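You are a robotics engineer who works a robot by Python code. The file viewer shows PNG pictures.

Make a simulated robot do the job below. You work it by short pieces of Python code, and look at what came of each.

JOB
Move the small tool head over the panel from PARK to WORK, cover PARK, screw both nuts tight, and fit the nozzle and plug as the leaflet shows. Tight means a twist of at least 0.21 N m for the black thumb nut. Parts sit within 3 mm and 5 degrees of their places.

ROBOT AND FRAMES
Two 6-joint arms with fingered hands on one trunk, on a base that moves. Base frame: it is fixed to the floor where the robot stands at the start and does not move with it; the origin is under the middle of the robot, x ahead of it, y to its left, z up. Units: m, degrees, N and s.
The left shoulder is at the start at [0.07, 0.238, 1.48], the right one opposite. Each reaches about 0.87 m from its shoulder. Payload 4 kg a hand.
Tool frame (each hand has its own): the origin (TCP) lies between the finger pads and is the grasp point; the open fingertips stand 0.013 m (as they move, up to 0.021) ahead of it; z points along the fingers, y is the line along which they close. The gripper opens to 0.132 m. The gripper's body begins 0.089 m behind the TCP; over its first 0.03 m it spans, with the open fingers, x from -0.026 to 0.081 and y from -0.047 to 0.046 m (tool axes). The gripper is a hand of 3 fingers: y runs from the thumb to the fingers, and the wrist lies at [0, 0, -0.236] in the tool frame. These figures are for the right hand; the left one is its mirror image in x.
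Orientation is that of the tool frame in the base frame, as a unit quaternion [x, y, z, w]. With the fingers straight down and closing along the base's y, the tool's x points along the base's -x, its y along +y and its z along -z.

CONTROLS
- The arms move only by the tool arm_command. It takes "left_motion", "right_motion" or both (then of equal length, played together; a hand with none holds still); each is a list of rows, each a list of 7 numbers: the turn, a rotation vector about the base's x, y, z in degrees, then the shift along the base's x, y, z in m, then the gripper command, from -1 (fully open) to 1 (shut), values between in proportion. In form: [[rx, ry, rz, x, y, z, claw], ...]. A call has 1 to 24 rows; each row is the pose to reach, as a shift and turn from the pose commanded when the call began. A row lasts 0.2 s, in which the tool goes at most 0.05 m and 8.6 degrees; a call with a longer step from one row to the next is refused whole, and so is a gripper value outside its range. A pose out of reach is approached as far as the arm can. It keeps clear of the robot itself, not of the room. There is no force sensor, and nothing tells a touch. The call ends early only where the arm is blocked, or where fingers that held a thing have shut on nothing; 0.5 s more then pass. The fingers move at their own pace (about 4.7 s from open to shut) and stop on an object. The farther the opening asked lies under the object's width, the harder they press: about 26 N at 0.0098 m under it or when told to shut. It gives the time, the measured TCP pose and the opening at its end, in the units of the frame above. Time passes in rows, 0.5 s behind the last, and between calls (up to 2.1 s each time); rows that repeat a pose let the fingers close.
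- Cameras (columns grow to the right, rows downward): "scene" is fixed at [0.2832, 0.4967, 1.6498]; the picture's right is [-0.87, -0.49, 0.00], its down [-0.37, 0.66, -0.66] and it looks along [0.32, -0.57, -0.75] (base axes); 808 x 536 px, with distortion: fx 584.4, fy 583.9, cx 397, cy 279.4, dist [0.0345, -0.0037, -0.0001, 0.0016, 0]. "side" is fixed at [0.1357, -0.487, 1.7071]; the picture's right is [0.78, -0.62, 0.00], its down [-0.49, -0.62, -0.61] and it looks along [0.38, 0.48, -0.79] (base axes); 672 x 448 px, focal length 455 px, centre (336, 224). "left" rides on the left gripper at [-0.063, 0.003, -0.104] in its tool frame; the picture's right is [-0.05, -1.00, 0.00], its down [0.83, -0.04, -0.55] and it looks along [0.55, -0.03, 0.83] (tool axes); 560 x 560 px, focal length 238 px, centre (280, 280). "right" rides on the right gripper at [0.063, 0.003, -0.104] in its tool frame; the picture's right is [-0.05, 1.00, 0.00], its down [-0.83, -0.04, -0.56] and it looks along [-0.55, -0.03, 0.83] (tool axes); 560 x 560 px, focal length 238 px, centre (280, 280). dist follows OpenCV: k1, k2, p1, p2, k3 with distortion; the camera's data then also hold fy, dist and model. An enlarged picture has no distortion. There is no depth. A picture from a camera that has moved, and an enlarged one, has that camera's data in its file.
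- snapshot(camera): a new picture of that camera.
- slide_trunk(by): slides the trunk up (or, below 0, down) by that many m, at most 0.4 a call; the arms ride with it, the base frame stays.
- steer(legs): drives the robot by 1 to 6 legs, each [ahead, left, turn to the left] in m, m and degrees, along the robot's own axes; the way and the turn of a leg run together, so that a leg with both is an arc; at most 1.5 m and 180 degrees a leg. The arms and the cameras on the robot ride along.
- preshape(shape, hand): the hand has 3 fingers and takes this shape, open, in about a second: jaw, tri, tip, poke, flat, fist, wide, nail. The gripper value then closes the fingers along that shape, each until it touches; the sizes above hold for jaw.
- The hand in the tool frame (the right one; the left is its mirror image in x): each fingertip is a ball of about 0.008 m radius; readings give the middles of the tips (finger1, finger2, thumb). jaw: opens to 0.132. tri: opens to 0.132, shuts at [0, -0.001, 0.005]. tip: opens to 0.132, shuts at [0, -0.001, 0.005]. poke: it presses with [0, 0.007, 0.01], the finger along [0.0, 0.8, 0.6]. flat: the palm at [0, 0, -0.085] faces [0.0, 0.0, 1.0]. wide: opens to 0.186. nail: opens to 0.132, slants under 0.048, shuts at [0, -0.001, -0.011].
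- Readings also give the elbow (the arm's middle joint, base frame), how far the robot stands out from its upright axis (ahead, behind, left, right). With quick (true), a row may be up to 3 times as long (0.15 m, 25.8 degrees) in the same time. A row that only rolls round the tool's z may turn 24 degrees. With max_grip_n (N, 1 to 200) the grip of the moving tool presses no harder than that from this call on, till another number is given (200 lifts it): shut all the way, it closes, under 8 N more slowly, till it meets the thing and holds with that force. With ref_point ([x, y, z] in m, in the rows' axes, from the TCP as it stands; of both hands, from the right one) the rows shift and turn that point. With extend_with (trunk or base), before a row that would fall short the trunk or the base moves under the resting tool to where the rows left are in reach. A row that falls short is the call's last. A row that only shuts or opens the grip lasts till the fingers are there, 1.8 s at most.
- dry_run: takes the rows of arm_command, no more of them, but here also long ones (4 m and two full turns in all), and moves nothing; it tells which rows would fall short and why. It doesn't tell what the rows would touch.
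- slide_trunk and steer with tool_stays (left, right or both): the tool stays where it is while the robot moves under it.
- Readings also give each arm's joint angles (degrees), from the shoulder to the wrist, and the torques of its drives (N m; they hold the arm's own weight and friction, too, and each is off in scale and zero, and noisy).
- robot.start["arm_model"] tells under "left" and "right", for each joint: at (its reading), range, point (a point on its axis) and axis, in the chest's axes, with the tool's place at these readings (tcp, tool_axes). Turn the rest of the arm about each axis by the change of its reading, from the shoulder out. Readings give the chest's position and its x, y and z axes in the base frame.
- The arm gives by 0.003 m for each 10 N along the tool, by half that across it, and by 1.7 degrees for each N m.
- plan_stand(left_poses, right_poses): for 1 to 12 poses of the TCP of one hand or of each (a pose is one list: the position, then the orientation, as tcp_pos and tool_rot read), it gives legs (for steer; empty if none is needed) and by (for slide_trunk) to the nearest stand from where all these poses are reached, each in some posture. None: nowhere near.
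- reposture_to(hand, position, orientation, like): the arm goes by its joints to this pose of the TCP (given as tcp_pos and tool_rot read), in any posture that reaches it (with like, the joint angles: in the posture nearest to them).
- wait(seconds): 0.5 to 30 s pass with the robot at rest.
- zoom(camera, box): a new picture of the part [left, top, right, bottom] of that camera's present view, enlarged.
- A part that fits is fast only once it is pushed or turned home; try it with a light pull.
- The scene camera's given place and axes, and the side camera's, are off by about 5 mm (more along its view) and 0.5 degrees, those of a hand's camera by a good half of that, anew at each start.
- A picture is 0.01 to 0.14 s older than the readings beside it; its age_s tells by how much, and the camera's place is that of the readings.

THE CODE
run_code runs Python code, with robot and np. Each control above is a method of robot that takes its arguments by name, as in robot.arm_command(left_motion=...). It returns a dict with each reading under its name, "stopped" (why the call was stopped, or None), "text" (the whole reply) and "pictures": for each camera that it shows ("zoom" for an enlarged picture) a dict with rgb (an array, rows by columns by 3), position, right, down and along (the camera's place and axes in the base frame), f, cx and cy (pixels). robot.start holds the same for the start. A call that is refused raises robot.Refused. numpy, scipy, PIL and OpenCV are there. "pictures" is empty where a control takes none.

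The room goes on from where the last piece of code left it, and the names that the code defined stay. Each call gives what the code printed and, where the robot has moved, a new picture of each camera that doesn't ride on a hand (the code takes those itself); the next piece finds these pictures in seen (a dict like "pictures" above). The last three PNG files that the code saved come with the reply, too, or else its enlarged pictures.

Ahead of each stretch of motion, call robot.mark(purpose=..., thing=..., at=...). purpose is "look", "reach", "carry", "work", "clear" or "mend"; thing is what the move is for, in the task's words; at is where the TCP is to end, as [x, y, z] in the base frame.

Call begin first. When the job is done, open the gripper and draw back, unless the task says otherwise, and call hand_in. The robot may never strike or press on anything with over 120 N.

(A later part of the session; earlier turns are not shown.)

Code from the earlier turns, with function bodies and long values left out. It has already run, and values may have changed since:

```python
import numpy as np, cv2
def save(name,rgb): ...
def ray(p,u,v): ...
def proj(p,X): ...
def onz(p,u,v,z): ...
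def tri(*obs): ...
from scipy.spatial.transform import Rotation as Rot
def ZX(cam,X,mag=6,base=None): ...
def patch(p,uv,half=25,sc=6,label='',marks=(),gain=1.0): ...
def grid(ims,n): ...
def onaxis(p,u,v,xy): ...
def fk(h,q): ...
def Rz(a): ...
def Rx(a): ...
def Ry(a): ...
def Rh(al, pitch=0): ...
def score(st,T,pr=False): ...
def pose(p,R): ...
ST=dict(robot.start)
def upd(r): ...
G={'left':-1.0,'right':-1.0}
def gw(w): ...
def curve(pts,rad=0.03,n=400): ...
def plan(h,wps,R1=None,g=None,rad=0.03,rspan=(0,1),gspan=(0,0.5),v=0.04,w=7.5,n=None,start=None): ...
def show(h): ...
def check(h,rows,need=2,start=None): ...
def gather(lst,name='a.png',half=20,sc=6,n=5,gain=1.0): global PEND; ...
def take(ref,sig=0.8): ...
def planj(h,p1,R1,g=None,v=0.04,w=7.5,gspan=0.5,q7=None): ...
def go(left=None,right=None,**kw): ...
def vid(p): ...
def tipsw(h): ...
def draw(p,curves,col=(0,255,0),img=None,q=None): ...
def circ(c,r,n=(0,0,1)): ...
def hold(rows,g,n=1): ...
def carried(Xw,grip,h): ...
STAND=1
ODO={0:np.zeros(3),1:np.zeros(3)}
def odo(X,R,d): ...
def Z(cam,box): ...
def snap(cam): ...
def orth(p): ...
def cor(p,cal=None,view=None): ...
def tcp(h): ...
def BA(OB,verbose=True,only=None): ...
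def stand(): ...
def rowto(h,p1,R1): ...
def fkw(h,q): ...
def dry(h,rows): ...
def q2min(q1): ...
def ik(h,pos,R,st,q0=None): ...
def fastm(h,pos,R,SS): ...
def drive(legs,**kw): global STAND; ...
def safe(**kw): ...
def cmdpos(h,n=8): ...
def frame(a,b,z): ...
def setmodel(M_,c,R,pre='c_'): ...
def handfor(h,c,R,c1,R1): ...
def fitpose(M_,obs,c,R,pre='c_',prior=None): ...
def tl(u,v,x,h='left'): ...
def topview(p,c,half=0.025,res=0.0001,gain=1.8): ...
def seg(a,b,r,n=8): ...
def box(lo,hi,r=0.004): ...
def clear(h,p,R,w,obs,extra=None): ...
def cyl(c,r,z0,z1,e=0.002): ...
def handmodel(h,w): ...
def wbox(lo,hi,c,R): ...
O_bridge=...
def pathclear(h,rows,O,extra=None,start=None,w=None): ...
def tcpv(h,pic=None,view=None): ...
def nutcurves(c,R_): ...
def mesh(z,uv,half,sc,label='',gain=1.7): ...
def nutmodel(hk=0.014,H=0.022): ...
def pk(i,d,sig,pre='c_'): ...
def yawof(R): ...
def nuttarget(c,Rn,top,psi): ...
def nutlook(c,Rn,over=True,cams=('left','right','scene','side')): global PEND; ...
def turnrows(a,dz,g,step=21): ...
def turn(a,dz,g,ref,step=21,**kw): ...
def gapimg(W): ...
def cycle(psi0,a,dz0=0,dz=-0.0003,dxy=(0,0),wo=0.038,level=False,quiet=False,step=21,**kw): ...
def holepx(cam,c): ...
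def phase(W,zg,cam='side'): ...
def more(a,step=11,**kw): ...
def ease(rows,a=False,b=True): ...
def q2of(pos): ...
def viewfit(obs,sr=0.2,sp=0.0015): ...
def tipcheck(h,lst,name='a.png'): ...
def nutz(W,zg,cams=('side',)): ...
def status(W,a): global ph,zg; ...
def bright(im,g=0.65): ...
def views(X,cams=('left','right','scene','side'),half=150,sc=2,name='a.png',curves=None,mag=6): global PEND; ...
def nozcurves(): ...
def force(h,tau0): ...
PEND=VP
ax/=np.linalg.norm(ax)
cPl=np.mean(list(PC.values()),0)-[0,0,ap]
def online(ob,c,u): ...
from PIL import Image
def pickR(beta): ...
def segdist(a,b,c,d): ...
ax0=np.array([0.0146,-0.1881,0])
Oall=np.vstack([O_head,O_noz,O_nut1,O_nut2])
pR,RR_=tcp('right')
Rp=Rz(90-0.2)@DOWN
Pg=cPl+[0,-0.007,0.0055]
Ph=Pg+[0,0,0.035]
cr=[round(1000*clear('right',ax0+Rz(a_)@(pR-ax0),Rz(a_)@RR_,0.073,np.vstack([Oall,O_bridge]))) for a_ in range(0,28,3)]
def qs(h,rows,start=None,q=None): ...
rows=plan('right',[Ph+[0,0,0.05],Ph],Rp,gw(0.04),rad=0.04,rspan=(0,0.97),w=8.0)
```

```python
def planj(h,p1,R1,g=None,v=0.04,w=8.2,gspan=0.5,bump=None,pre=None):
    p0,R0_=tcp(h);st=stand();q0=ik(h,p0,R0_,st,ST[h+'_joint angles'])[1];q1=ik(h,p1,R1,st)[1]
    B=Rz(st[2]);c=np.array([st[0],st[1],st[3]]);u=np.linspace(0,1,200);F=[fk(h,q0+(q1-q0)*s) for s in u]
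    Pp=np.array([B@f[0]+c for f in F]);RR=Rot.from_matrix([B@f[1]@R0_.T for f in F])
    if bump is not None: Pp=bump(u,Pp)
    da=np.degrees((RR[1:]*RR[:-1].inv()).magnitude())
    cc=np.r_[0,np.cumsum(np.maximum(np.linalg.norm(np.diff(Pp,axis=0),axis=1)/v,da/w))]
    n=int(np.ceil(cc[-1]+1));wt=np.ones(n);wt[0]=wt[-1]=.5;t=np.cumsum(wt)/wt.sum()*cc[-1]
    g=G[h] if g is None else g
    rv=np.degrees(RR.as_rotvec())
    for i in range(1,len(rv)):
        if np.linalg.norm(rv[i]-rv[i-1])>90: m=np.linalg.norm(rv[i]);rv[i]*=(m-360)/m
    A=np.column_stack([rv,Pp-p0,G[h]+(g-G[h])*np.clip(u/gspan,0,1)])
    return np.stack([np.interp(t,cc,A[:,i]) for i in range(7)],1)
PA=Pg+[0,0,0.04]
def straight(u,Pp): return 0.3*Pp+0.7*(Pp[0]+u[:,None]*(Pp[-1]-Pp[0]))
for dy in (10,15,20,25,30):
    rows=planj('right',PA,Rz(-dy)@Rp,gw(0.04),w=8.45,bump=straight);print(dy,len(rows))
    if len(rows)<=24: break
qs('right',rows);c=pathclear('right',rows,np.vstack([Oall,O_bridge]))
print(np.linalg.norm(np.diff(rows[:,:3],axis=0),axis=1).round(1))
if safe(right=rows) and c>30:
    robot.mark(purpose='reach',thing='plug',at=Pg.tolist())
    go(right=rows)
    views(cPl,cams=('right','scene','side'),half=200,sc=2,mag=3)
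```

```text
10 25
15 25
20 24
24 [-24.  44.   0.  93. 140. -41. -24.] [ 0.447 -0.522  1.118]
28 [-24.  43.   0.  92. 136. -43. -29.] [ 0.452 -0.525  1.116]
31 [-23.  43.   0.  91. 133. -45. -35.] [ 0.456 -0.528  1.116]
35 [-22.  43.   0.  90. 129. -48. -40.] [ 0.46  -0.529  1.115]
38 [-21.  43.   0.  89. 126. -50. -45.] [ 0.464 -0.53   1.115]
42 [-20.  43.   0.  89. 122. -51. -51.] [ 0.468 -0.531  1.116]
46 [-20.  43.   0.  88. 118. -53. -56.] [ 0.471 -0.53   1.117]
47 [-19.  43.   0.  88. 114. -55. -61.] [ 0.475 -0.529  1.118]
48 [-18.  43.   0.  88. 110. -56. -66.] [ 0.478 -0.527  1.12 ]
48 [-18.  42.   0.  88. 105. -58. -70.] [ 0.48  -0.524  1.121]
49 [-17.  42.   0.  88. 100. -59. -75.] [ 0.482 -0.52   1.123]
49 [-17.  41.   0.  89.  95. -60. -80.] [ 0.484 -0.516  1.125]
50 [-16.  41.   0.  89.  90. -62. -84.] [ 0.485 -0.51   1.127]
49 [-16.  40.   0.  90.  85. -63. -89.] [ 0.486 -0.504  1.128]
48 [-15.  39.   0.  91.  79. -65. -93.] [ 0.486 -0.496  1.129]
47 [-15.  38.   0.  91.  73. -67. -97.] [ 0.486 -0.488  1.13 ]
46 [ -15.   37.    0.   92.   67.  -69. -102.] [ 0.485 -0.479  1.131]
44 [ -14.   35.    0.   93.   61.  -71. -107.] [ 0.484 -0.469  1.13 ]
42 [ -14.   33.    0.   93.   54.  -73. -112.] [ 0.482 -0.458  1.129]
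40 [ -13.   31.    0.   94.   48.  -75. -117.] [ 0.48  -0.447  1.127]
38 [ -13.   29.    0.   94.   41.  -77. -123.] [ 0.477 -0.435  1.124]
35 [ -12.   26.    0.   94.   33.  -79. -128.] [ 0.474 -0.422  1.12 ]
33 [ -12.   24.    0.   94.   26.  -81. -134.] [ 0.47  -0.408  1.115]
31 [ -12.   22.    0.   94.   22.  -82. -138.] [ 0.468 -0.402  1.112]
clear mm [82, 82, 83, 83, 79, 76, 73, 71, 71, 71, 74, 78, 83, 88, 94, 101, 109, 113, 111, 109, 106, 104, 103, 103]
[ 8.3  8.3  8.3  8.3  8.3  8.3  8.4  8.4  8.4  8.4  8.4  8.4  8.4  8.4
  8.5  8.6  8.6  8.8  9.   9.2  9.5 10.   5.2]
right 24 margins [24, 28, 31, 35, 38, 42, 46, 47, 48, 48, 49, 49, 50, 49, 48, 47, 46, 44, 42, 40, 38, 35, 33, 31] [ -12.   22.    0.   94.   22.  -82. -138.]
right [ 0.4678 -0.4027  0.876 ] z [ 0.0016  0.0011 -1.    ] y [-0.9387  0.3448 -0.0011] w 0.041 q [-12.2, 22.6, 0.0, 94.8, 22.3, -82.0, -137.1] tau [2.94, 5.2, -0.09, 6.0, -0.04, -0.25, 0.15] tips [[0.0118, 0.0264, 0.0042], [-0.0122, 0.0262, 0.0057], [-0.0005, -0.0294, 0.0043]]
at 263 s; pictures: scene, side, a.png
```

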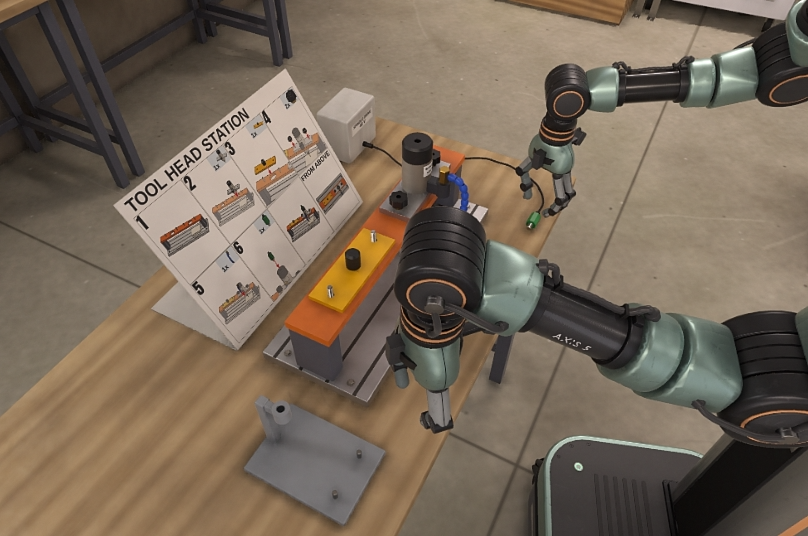

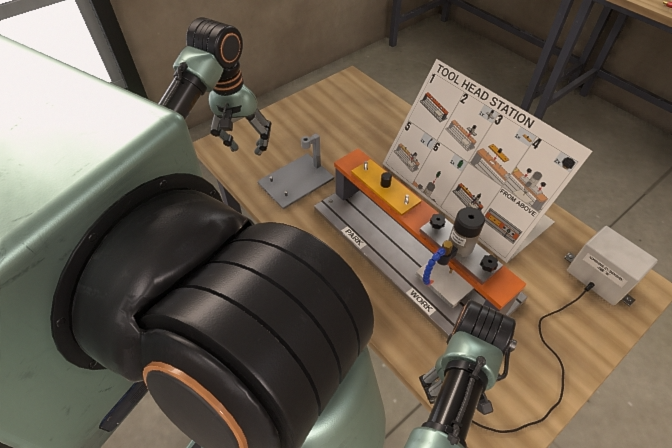

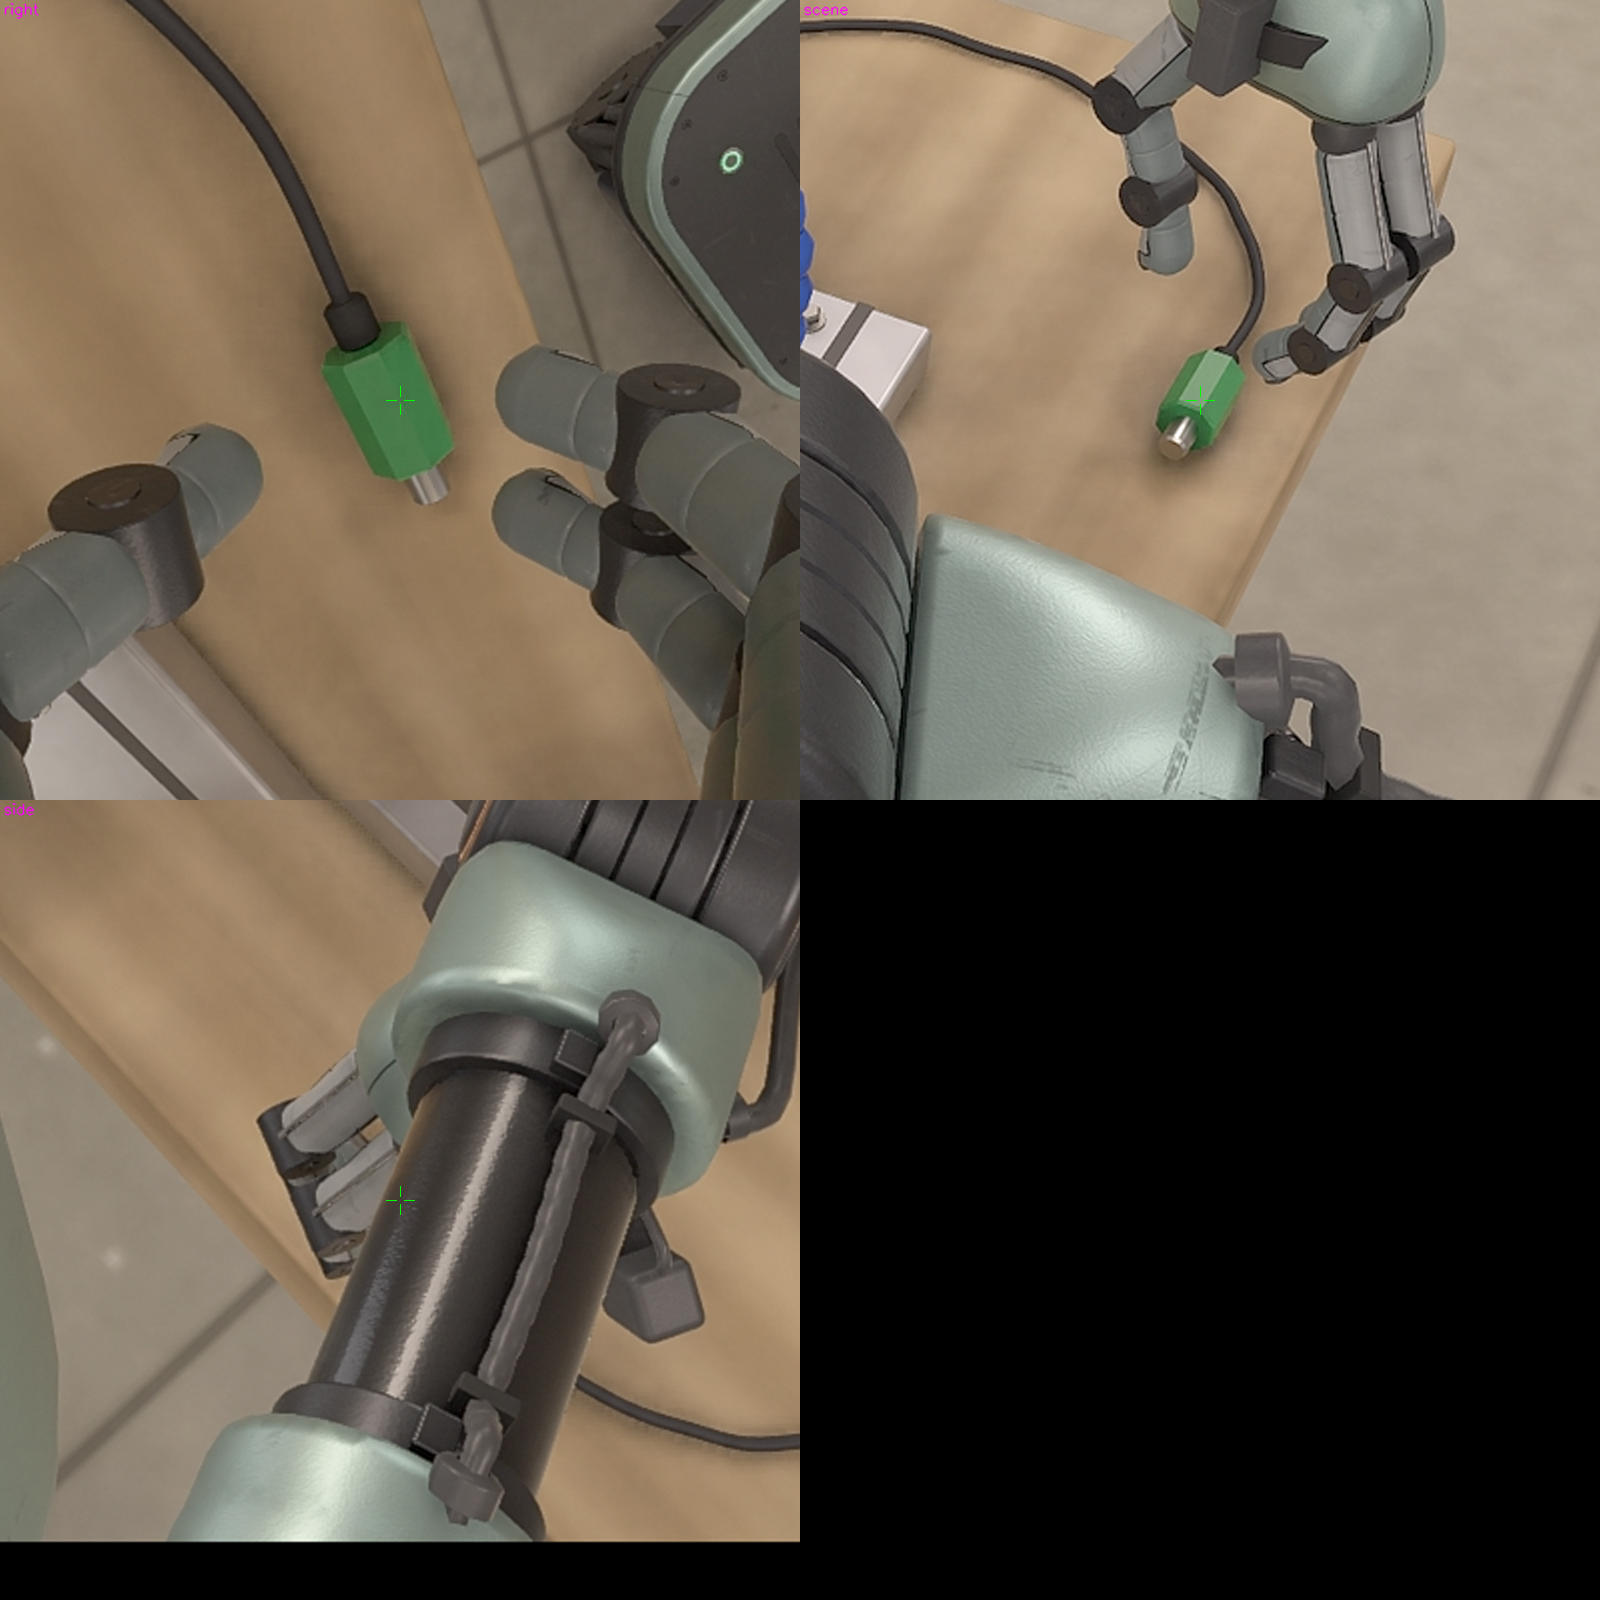

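```python
# plug frame: z toward the boot (pin = -z), x = flat normal
def plugcurves(c,R,rb=0.0108,rp=0.0047):
    a=np.radians(22.5+45*np.arange(9));t=np.linspace(0,2*np.pi,33);cv=[]
    for z in(-0.015,0.015): cv.append(np.c_[rb*np.cos(a),rb*np.sin(a),np.full(9,z)])
    for b in a[:8]: cv.append(np.array([[rb*np.cos(b),rb*np.sin(b),z] for z in(-0.015,0.015)]))
    for z,r in((-0.027,rp),(0.025,0.005)): cv.append(np.c_[r*np.cos(t),r*np.sin(t),np.full(33,z)])
    return [x@R.T+c for x in cv]
zp=-ax/np.linalg.norm(ax);xp=np.array([0,0,1.]);xp-=zp*(xp@zp);xp/=np.linalg.norm(xp);RPl=np.stack([xp,np.cross(zp,xp),zp],1)
views(cPl,cams=('right','scene'),half=240,sc=2,curves=plugcurves(cPl,RPl))
```

```text
at 263 s; pictures: a.png
```

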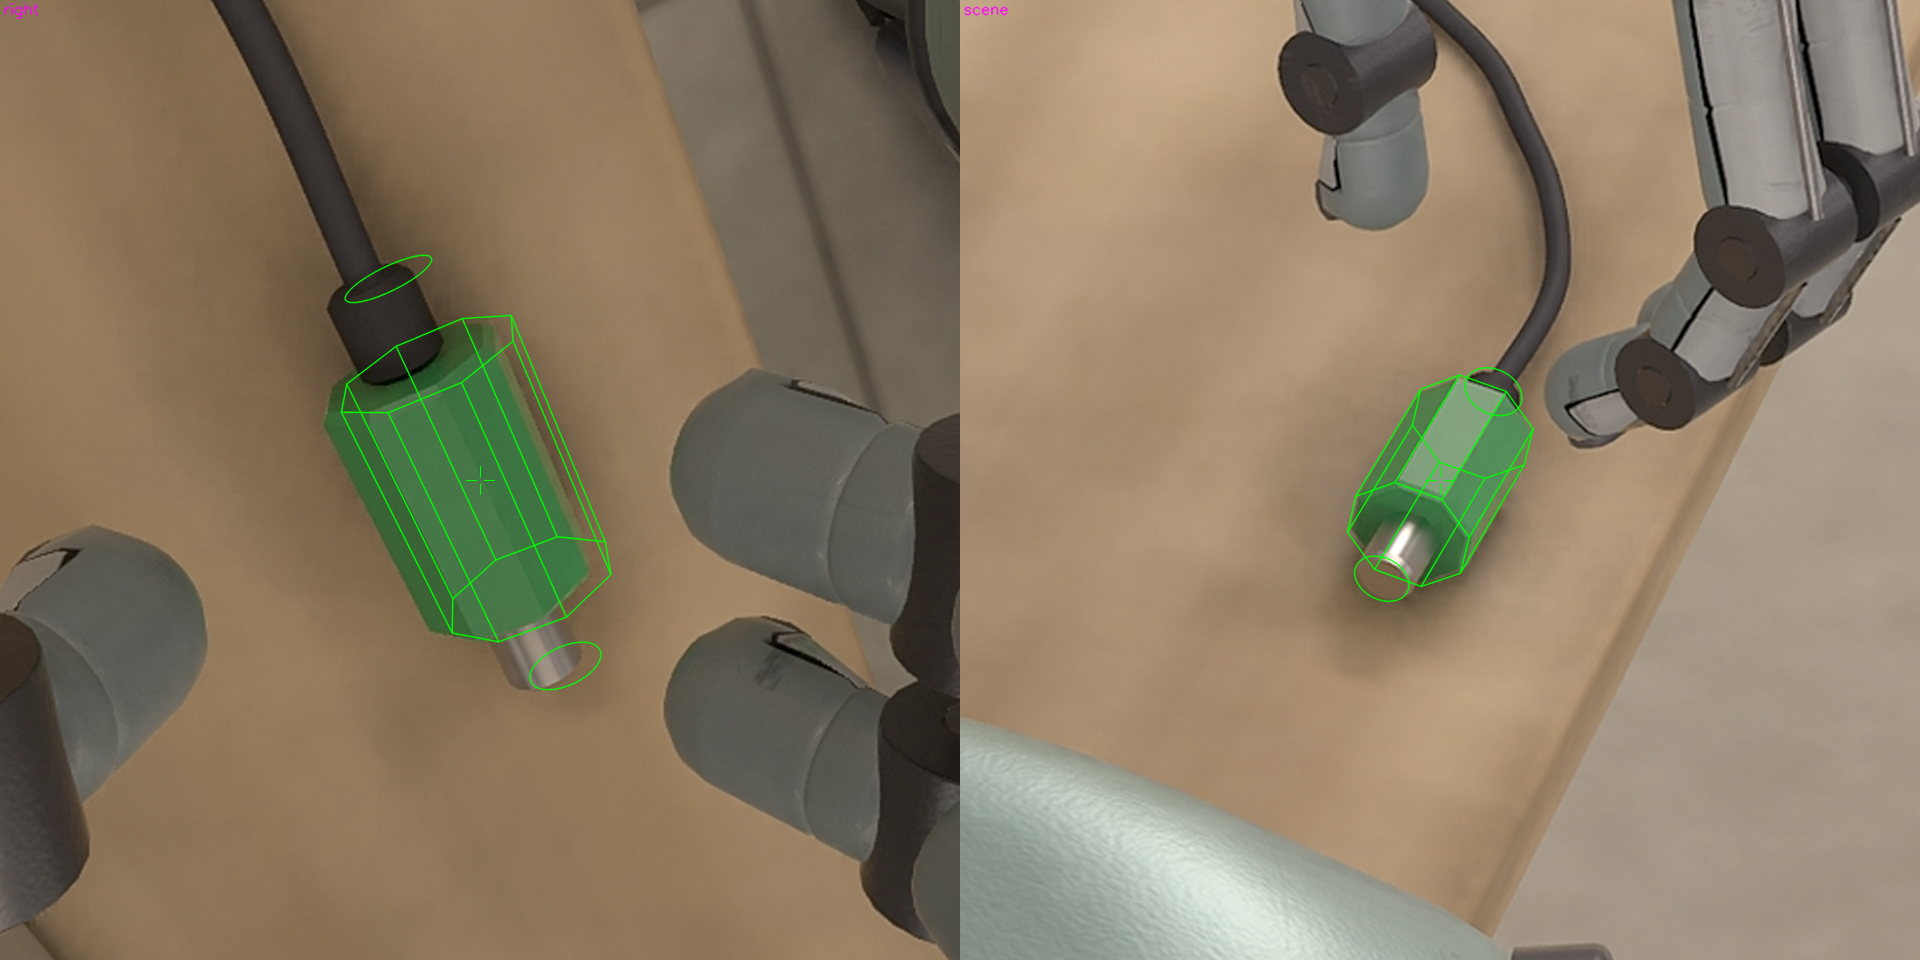

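```python
pv,Rv=tcp('right');TT=pv+np.array(ST['right_fingertips'])@Rv.T
ims=[]
for cam in ('right','scene'):
    z=ZX(cam,pv,6 if cam=='scene' else 2.5);q=cor(z)
    im=mesh(z,proj(q,pv)[0],230 if cam=='right' else 115,2 if cam=='right' else 4,cam,gain=1.4);sc=2 if cam=='right' else 4;uv=proj(q,pv)[0]
    for t_ in TT:
        c=(proj(q,circ(t_,0.0078,t_-q['position']))-uv)*sc+460;cv2.polylines(im,[np.round(c*16).astype(np.int32)],True,(0,255,0),1,cv2.LINE_AA,4)
    ims.append(im)
save('a.png',grid(ims,2))
```

```text
at 263 s; pictures: a.png
```

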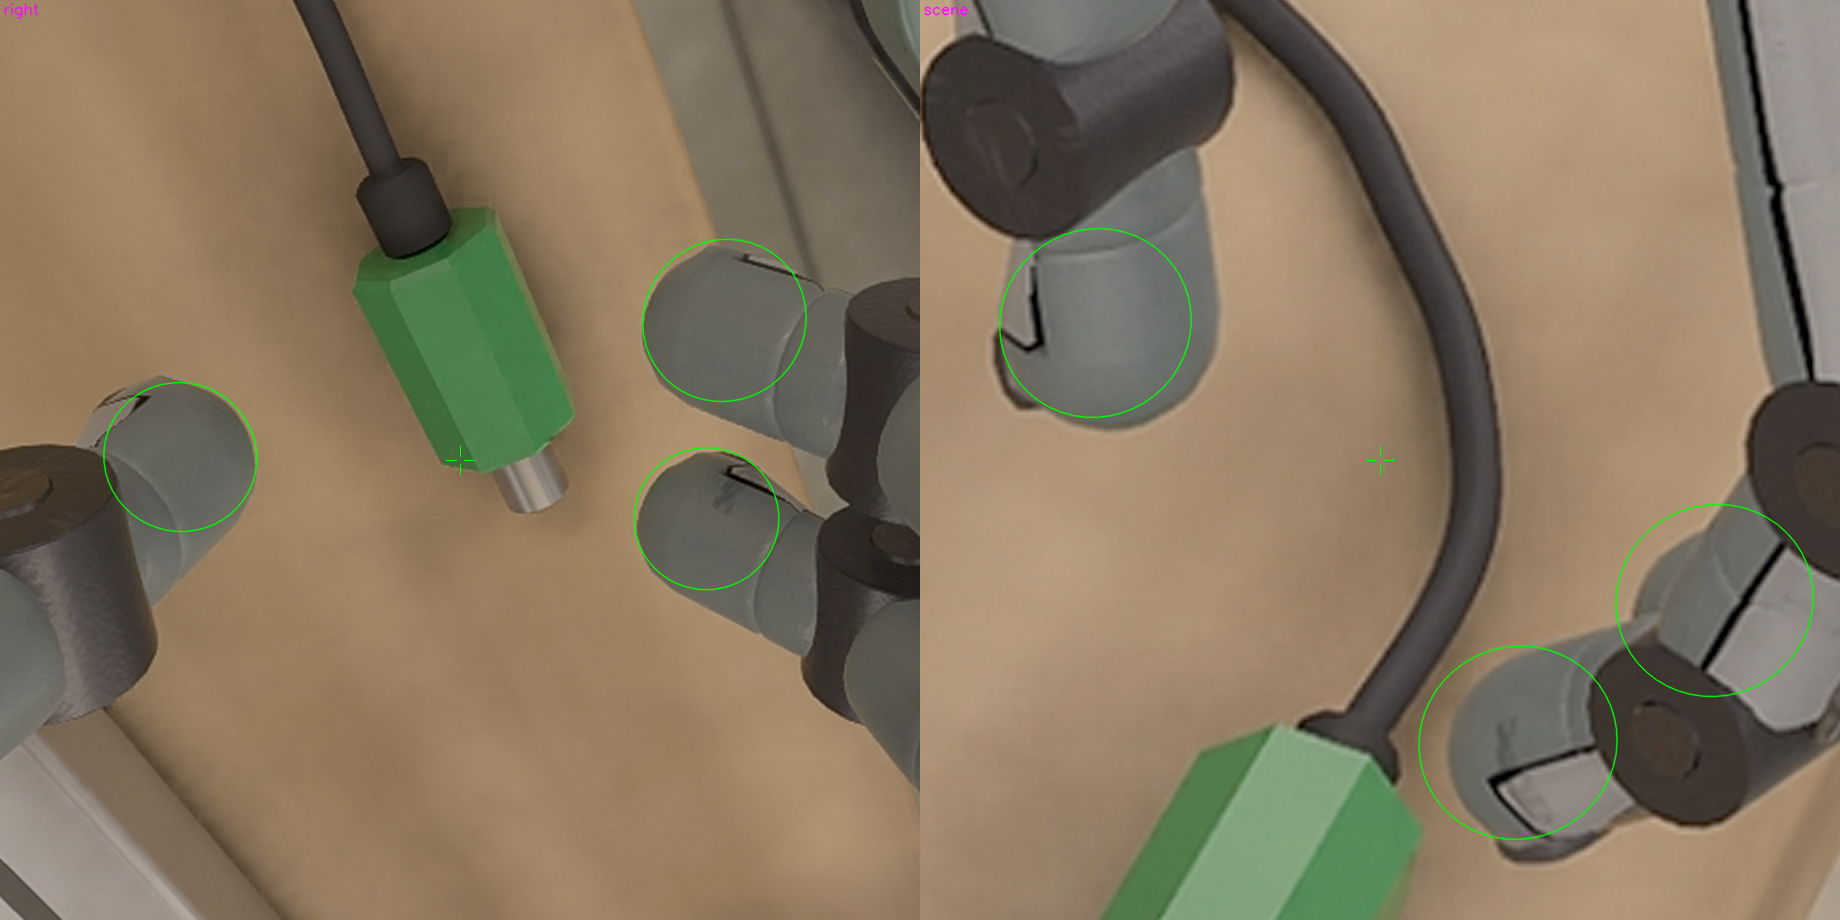

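```python
tgt=Pg+[0.0015,0,-0.0002]
rows=plan('right',[tgt+[0,0,0.012],tgt],Rp,gw(0.032),rad=0.005,rspan=(0,0.65),gspan=(0.2,0.9),v=0.012,w=8)
print(rows.round(4))
if safe(right=rows):
    go(right=rows)
    views(cPl,cams=('right','scene'),half=240,sc=2,curves=plugcurves(cPl,RPl,rp=0.005))
```

```text
[[-0.015   0.0151  3.6833  0.0003  0.0002 -0.0049  0.3939]
 [-0.045   0.0452 11.05    0.001   0.0006 -0.0146  0.4216]
 [-0.0749  0.0754 18.4166  0.0017  0.0009 -0.0243  0.4631]
 [-0.0812  0.0817 19.9693  0.002   0.0011 -0.0351  0.509 ]
 [-0.0812  0.0817 19.9693  0.002   0.0011 -0.0406  0.5152]]
right 5 margins [30, 22, 14, 12, 11] [  -9.   19.    0.   85.   20.  -76. -161.]
right [ 0.4688 -0.3999  0.8368] z [ 0.  0. -1.] y [-1.      0.0022  0.    ] w 0.0308 q [-9.7, 19.3, 0.0, 85.8, 19.5, -76.3, -160.5] tau [2.52, 5.57, 0.25, 6.19, 0.04, -0.09, 0.22] tips [[0.0122, 0.0244, 0.0051], [-0.0122, 0.0242, 0.0054], [0.0002, -0.0253, 0.0042]]
at 264 s; pictures: scene, side, a.png
```

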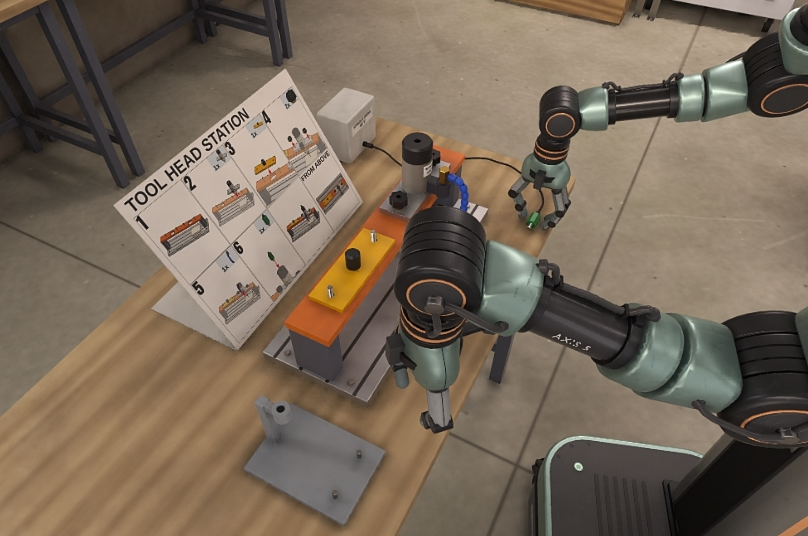

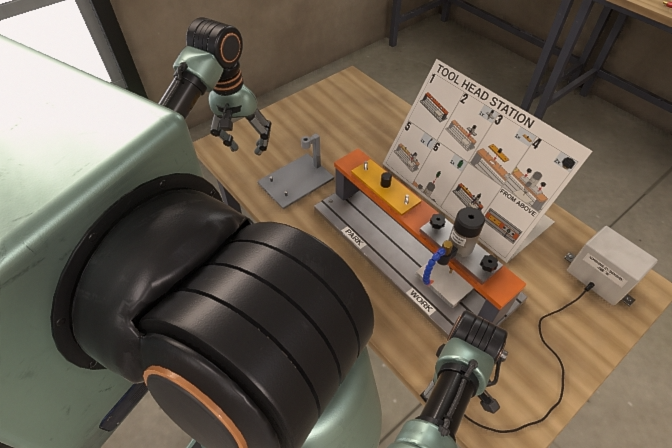

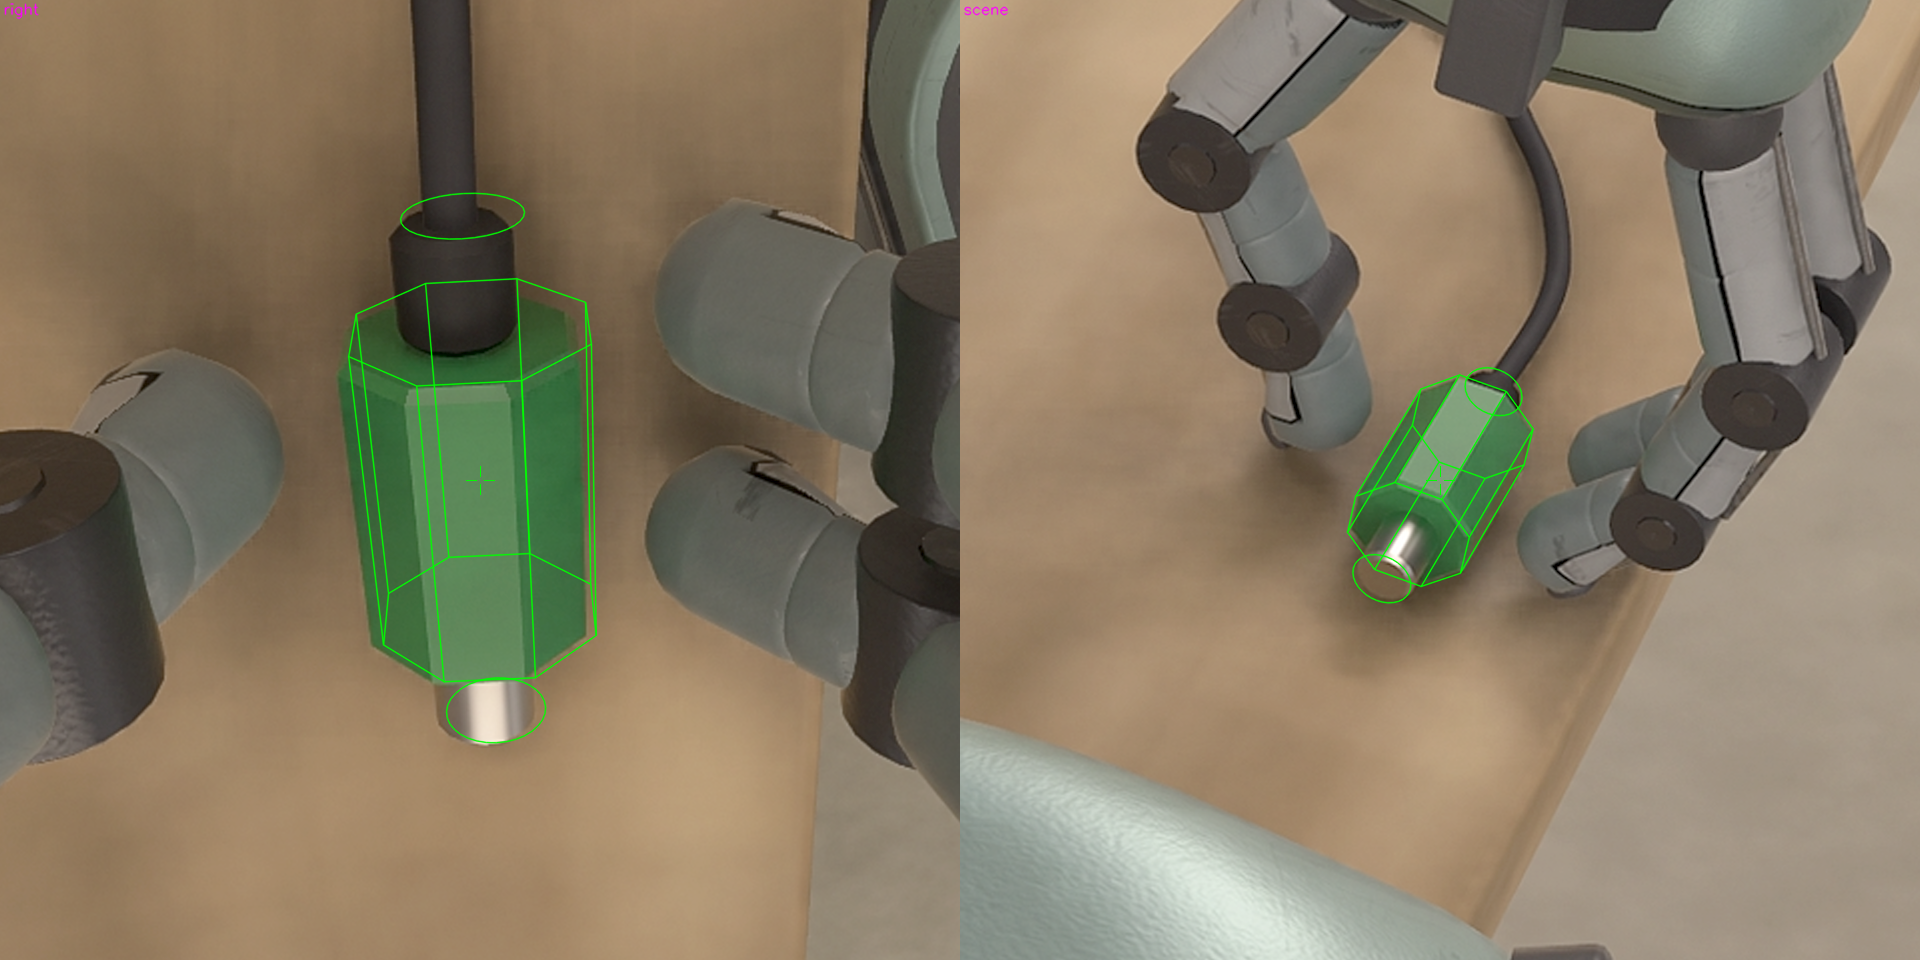

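```python
def tipview(d=(0,0,0),X=None,curves=None,name='a.png'):
    pv,Rv=tcp('right');TT=pv+np.array(ST['right_fingertips'])@Rv.T;ims=[];X=pv if X is None else X
    global PEND;PEND=[]
    for cam in ('right','scene'):
        z=ZX(cam,X,6 if cam=='scene' else 2.5);q=cor(z);sc=2 if cam=='right' else 4;uv=proj(q,X)[0]
        im=mesh(z,uv,460//sc,sc,cam,gain=1.4)
        for cc in [circ(t_,0.0078,t_-q['position']) for t_ in TT+(np.array(d) if cam=='scene' else 0)]+[c_-(0 if cam=='scene' else np.array(d)) for c_ in curves or []]:
            c=(proj(q,cc)-uv)*sc+460;cv2.polylines(im,[np.round(c*16).astype(np.int32)],False,(0,255,0),1,cv2.LINE_AA,4)
        ims.append(im)
    save(name,grid(ims,2))
tipview((-0.0009,-0.0003,0))
```

```text
at 264 s; pictures: a.png
```

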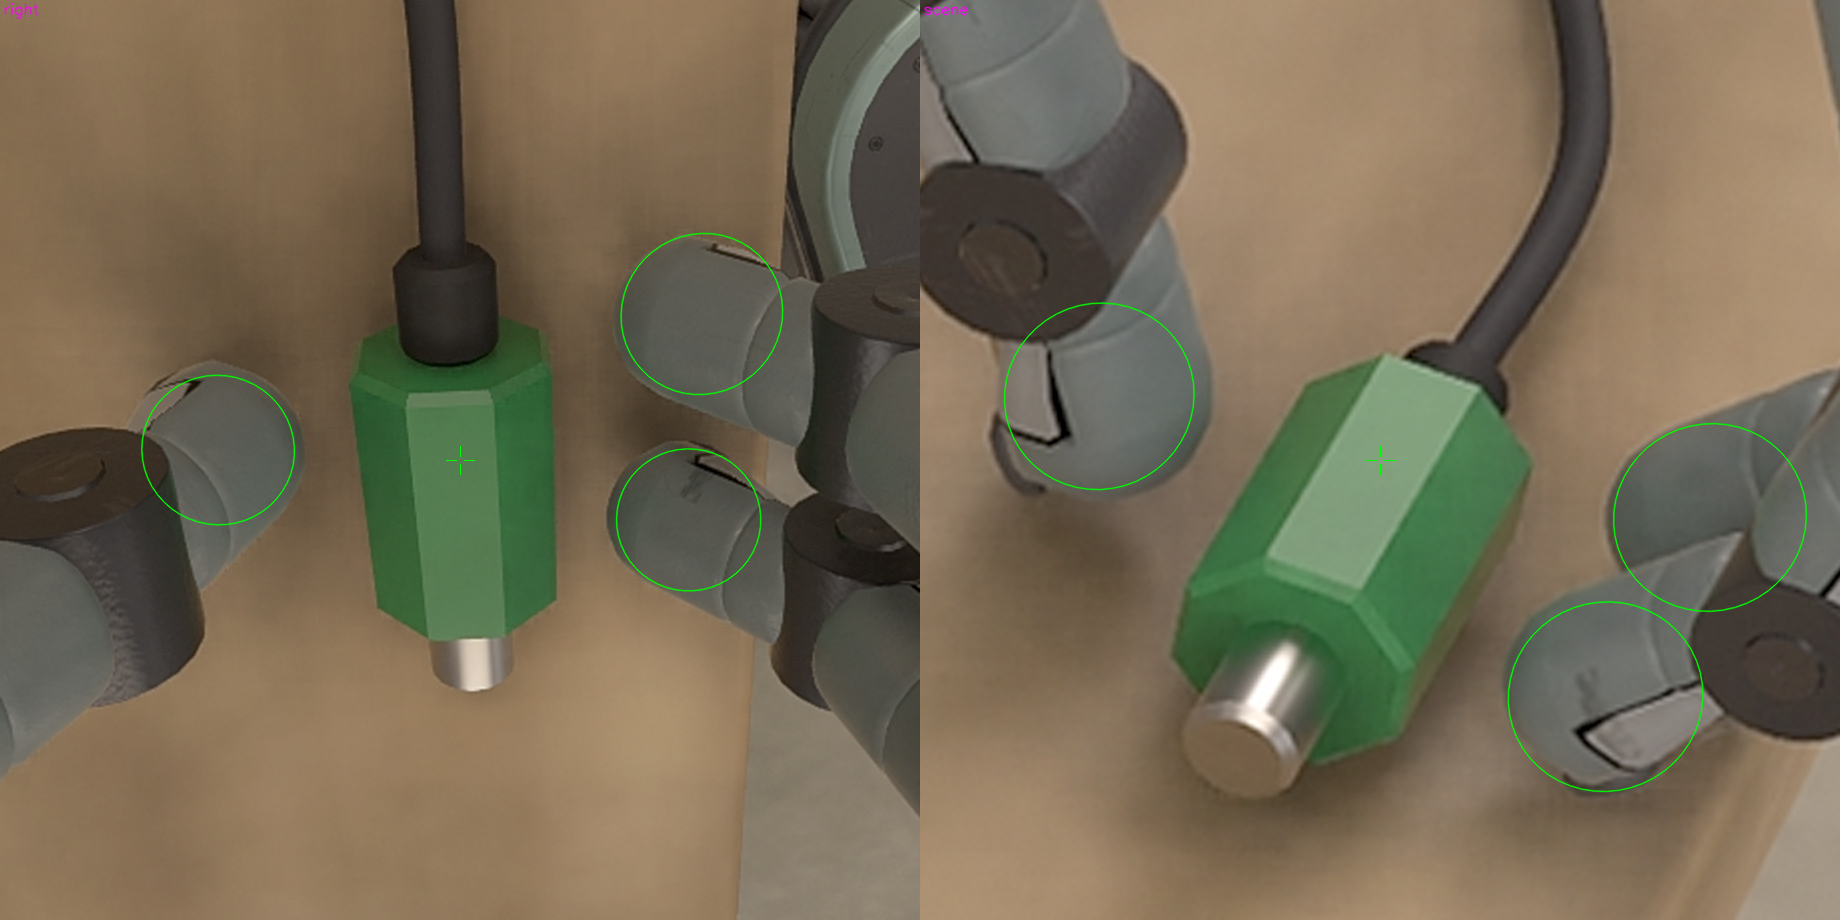

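```python
d=[0,0,0,0.0,-0.0007,-0.0011]
rows=np.array([d+[gw(0.026)],d+[1.0]])
go(right=rows,max_grip_n=24)
tipview((-0.0009,-0.0003,0),curves=plugcurves(cPl,RPl,rp=0.005))
```

```text
right [ 0.4691 -0.4009  0.8355] z [ 0.0014 -0.0014 -1.    ] y [-1.      0.005  -0.0014] w 0.0168 q [-9.6, 19.2, 0.0, 85.3, 19.5, -75.9, -160.6] tau [2.52, 4.85, -0.02, 6.03, 0.01, -0.14, 0.16] tips [[0.012, 0.014, 0.004], [-0.012, 0.0147, 0.005], [-0.0006, -0.0138, 0.0031]]
at 266 s; pictures: scene, side, a.png
```

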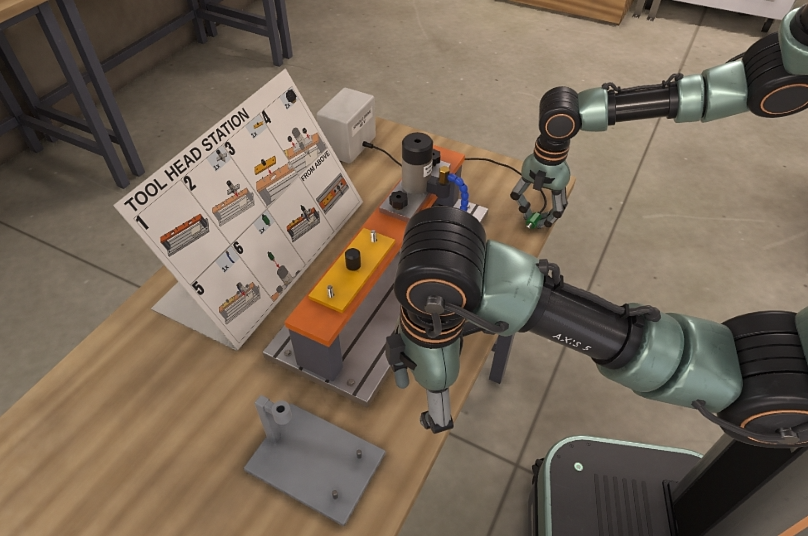

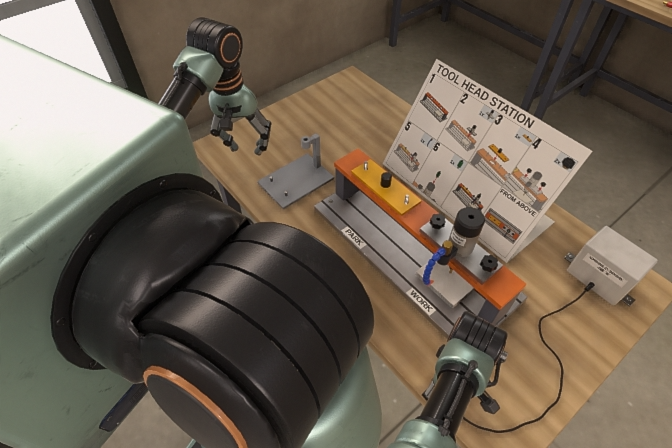

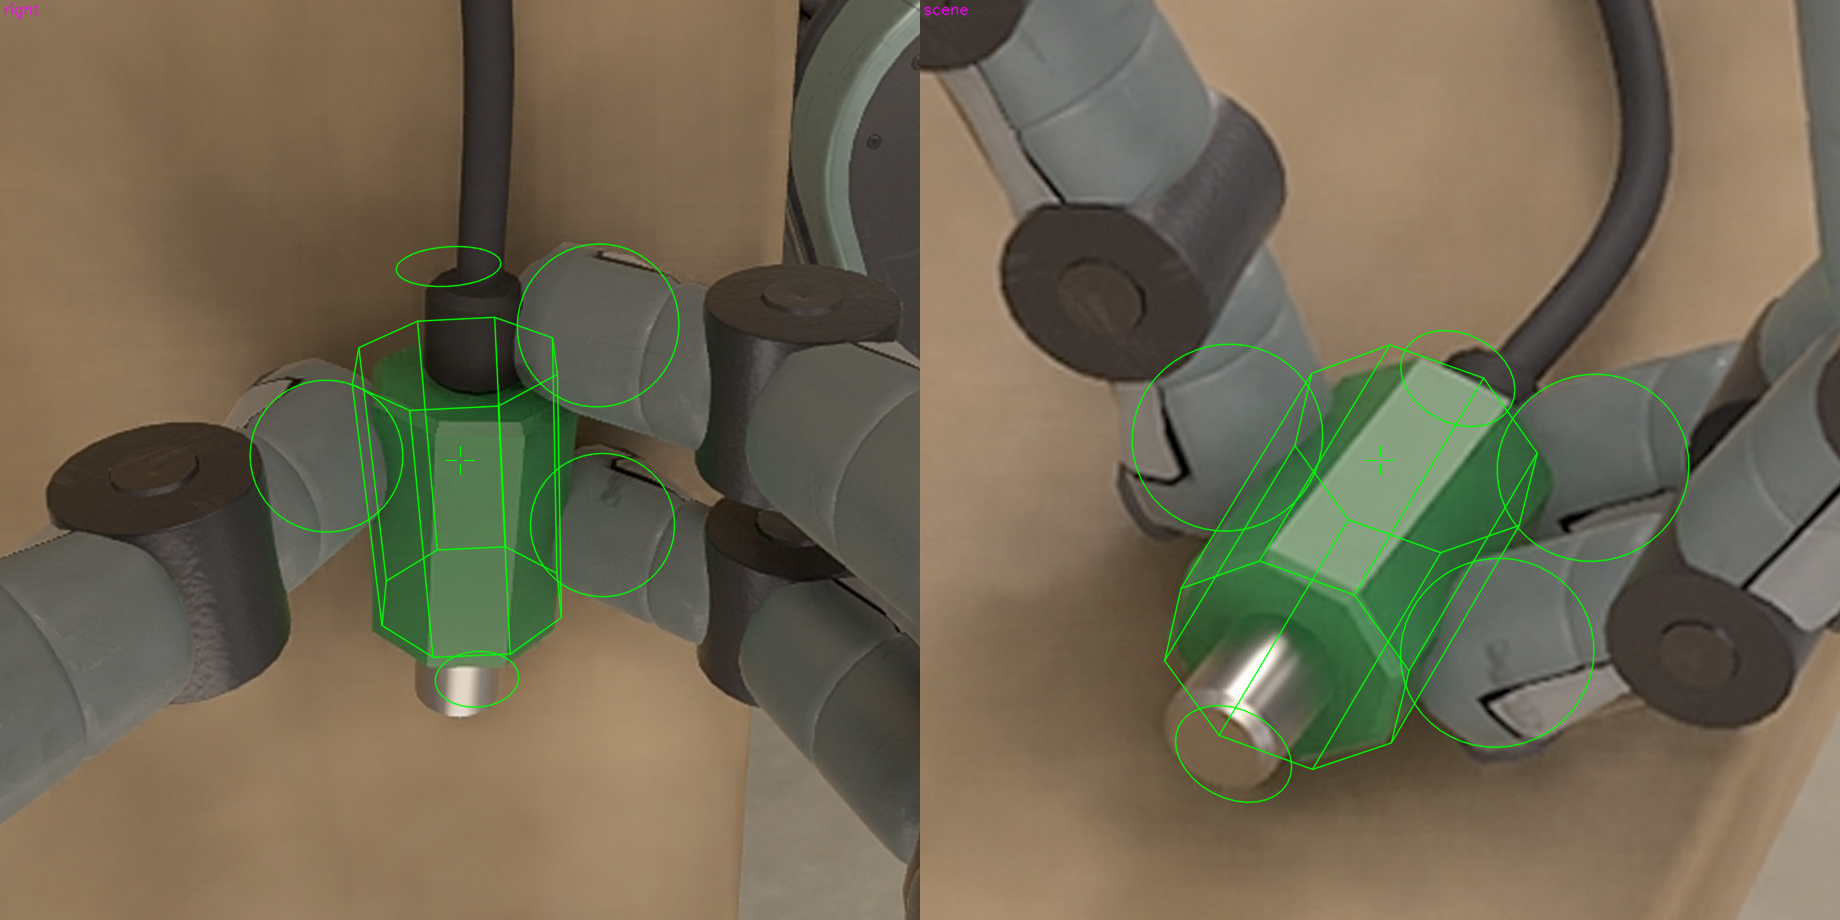

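```python
MPl={'rl':np.array([0.010,-0.00414,0.014]),'rr':np.array([0.010,0.00414,0.014]),'fl':np.array([0.010,-0.00414,-0.014]),'fr':np.array([0.010,0.00414,-0.014]),'pin':np.array([0,0,-0.027])}
obs=pk(0,{'rl':(436,436),'rr':(525,436),'fl':(428,666),'fr':(504,665)},1.0)
_,p_,u,v,half,sc=PEND[1];print(half,sc)
def pk2(i,d,sig):
    _,p_,u,v,half,sc=PEND[i];W=2*half*sc
    return [['c_'+k,p_,u+(a%W-W/2)/sc,v+(b%W-W/2)/sc,sig] for k,(a,b) in d.items()]
obs=pk2(0,{'rl':(436,436),'rr':(525,436),'fl':(428,666),'fr':(504,665)},1.0)+pk2(1,{'rl':(1420,360),'rr':(1511,402),'fl':(1270,547),'fr':(1359,588),'pin':(1217,746)},0.8)
c1,R1=fitpose(MPl,obs,cPl,RPl)
pv,Rv=tcp('right');d=np.array([-0.0009,-0.0003,0])
gc=Rv.T@(c1-pv-d);gR=Rv.T@R1;print(gc,gR)
def plugcurves(c,R,rb=0.01082,rp=0.005):
    a=np.radians(22.5+45*np.arange(9));t=np.linspace(0,2*np.pi,33);cv=[]
    for z in(-0.014,0.014): cv.append(np.c_[rb*np.cos(a),rb*np.sin(a),np.full(9,z)])
    for z,r in((-0.026,rp),(0.023,0.005)): cv.append(np.c_[r*np.cos(t),r*np.sin(t),np.full(33,z)])
    return [x@R.T+c for x in cv]
tipview(d,curves=plugcurves(c1,R1))
```

```text
115 4
res [-0.  -0.6 -0.2  0.2 -0.1 -0.2  0.9  0.6  0.3 -0.2 -0.2 -0.3 -0.5  0.1
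 -0.1  0.7 -0.2 -0.5  0.1  0.8 -0.1  1.9 -0.4 -0.3] 
sd [0.0003 0.0007 0.0006 0.5283 1.2645 0.3074] 
pose [ 0.4669 -0.3933  0.8313] [ -97.6191  -87.703  -178.3468]
[-0.0079  0.0014  0.0041] [[ 0.0028 -0.099   0.9951]
 [ 0.0386  0.9944  0.0988]
 [-0.9992  0.0382  0.0066]]
at 266 s; pictures: a.png
```

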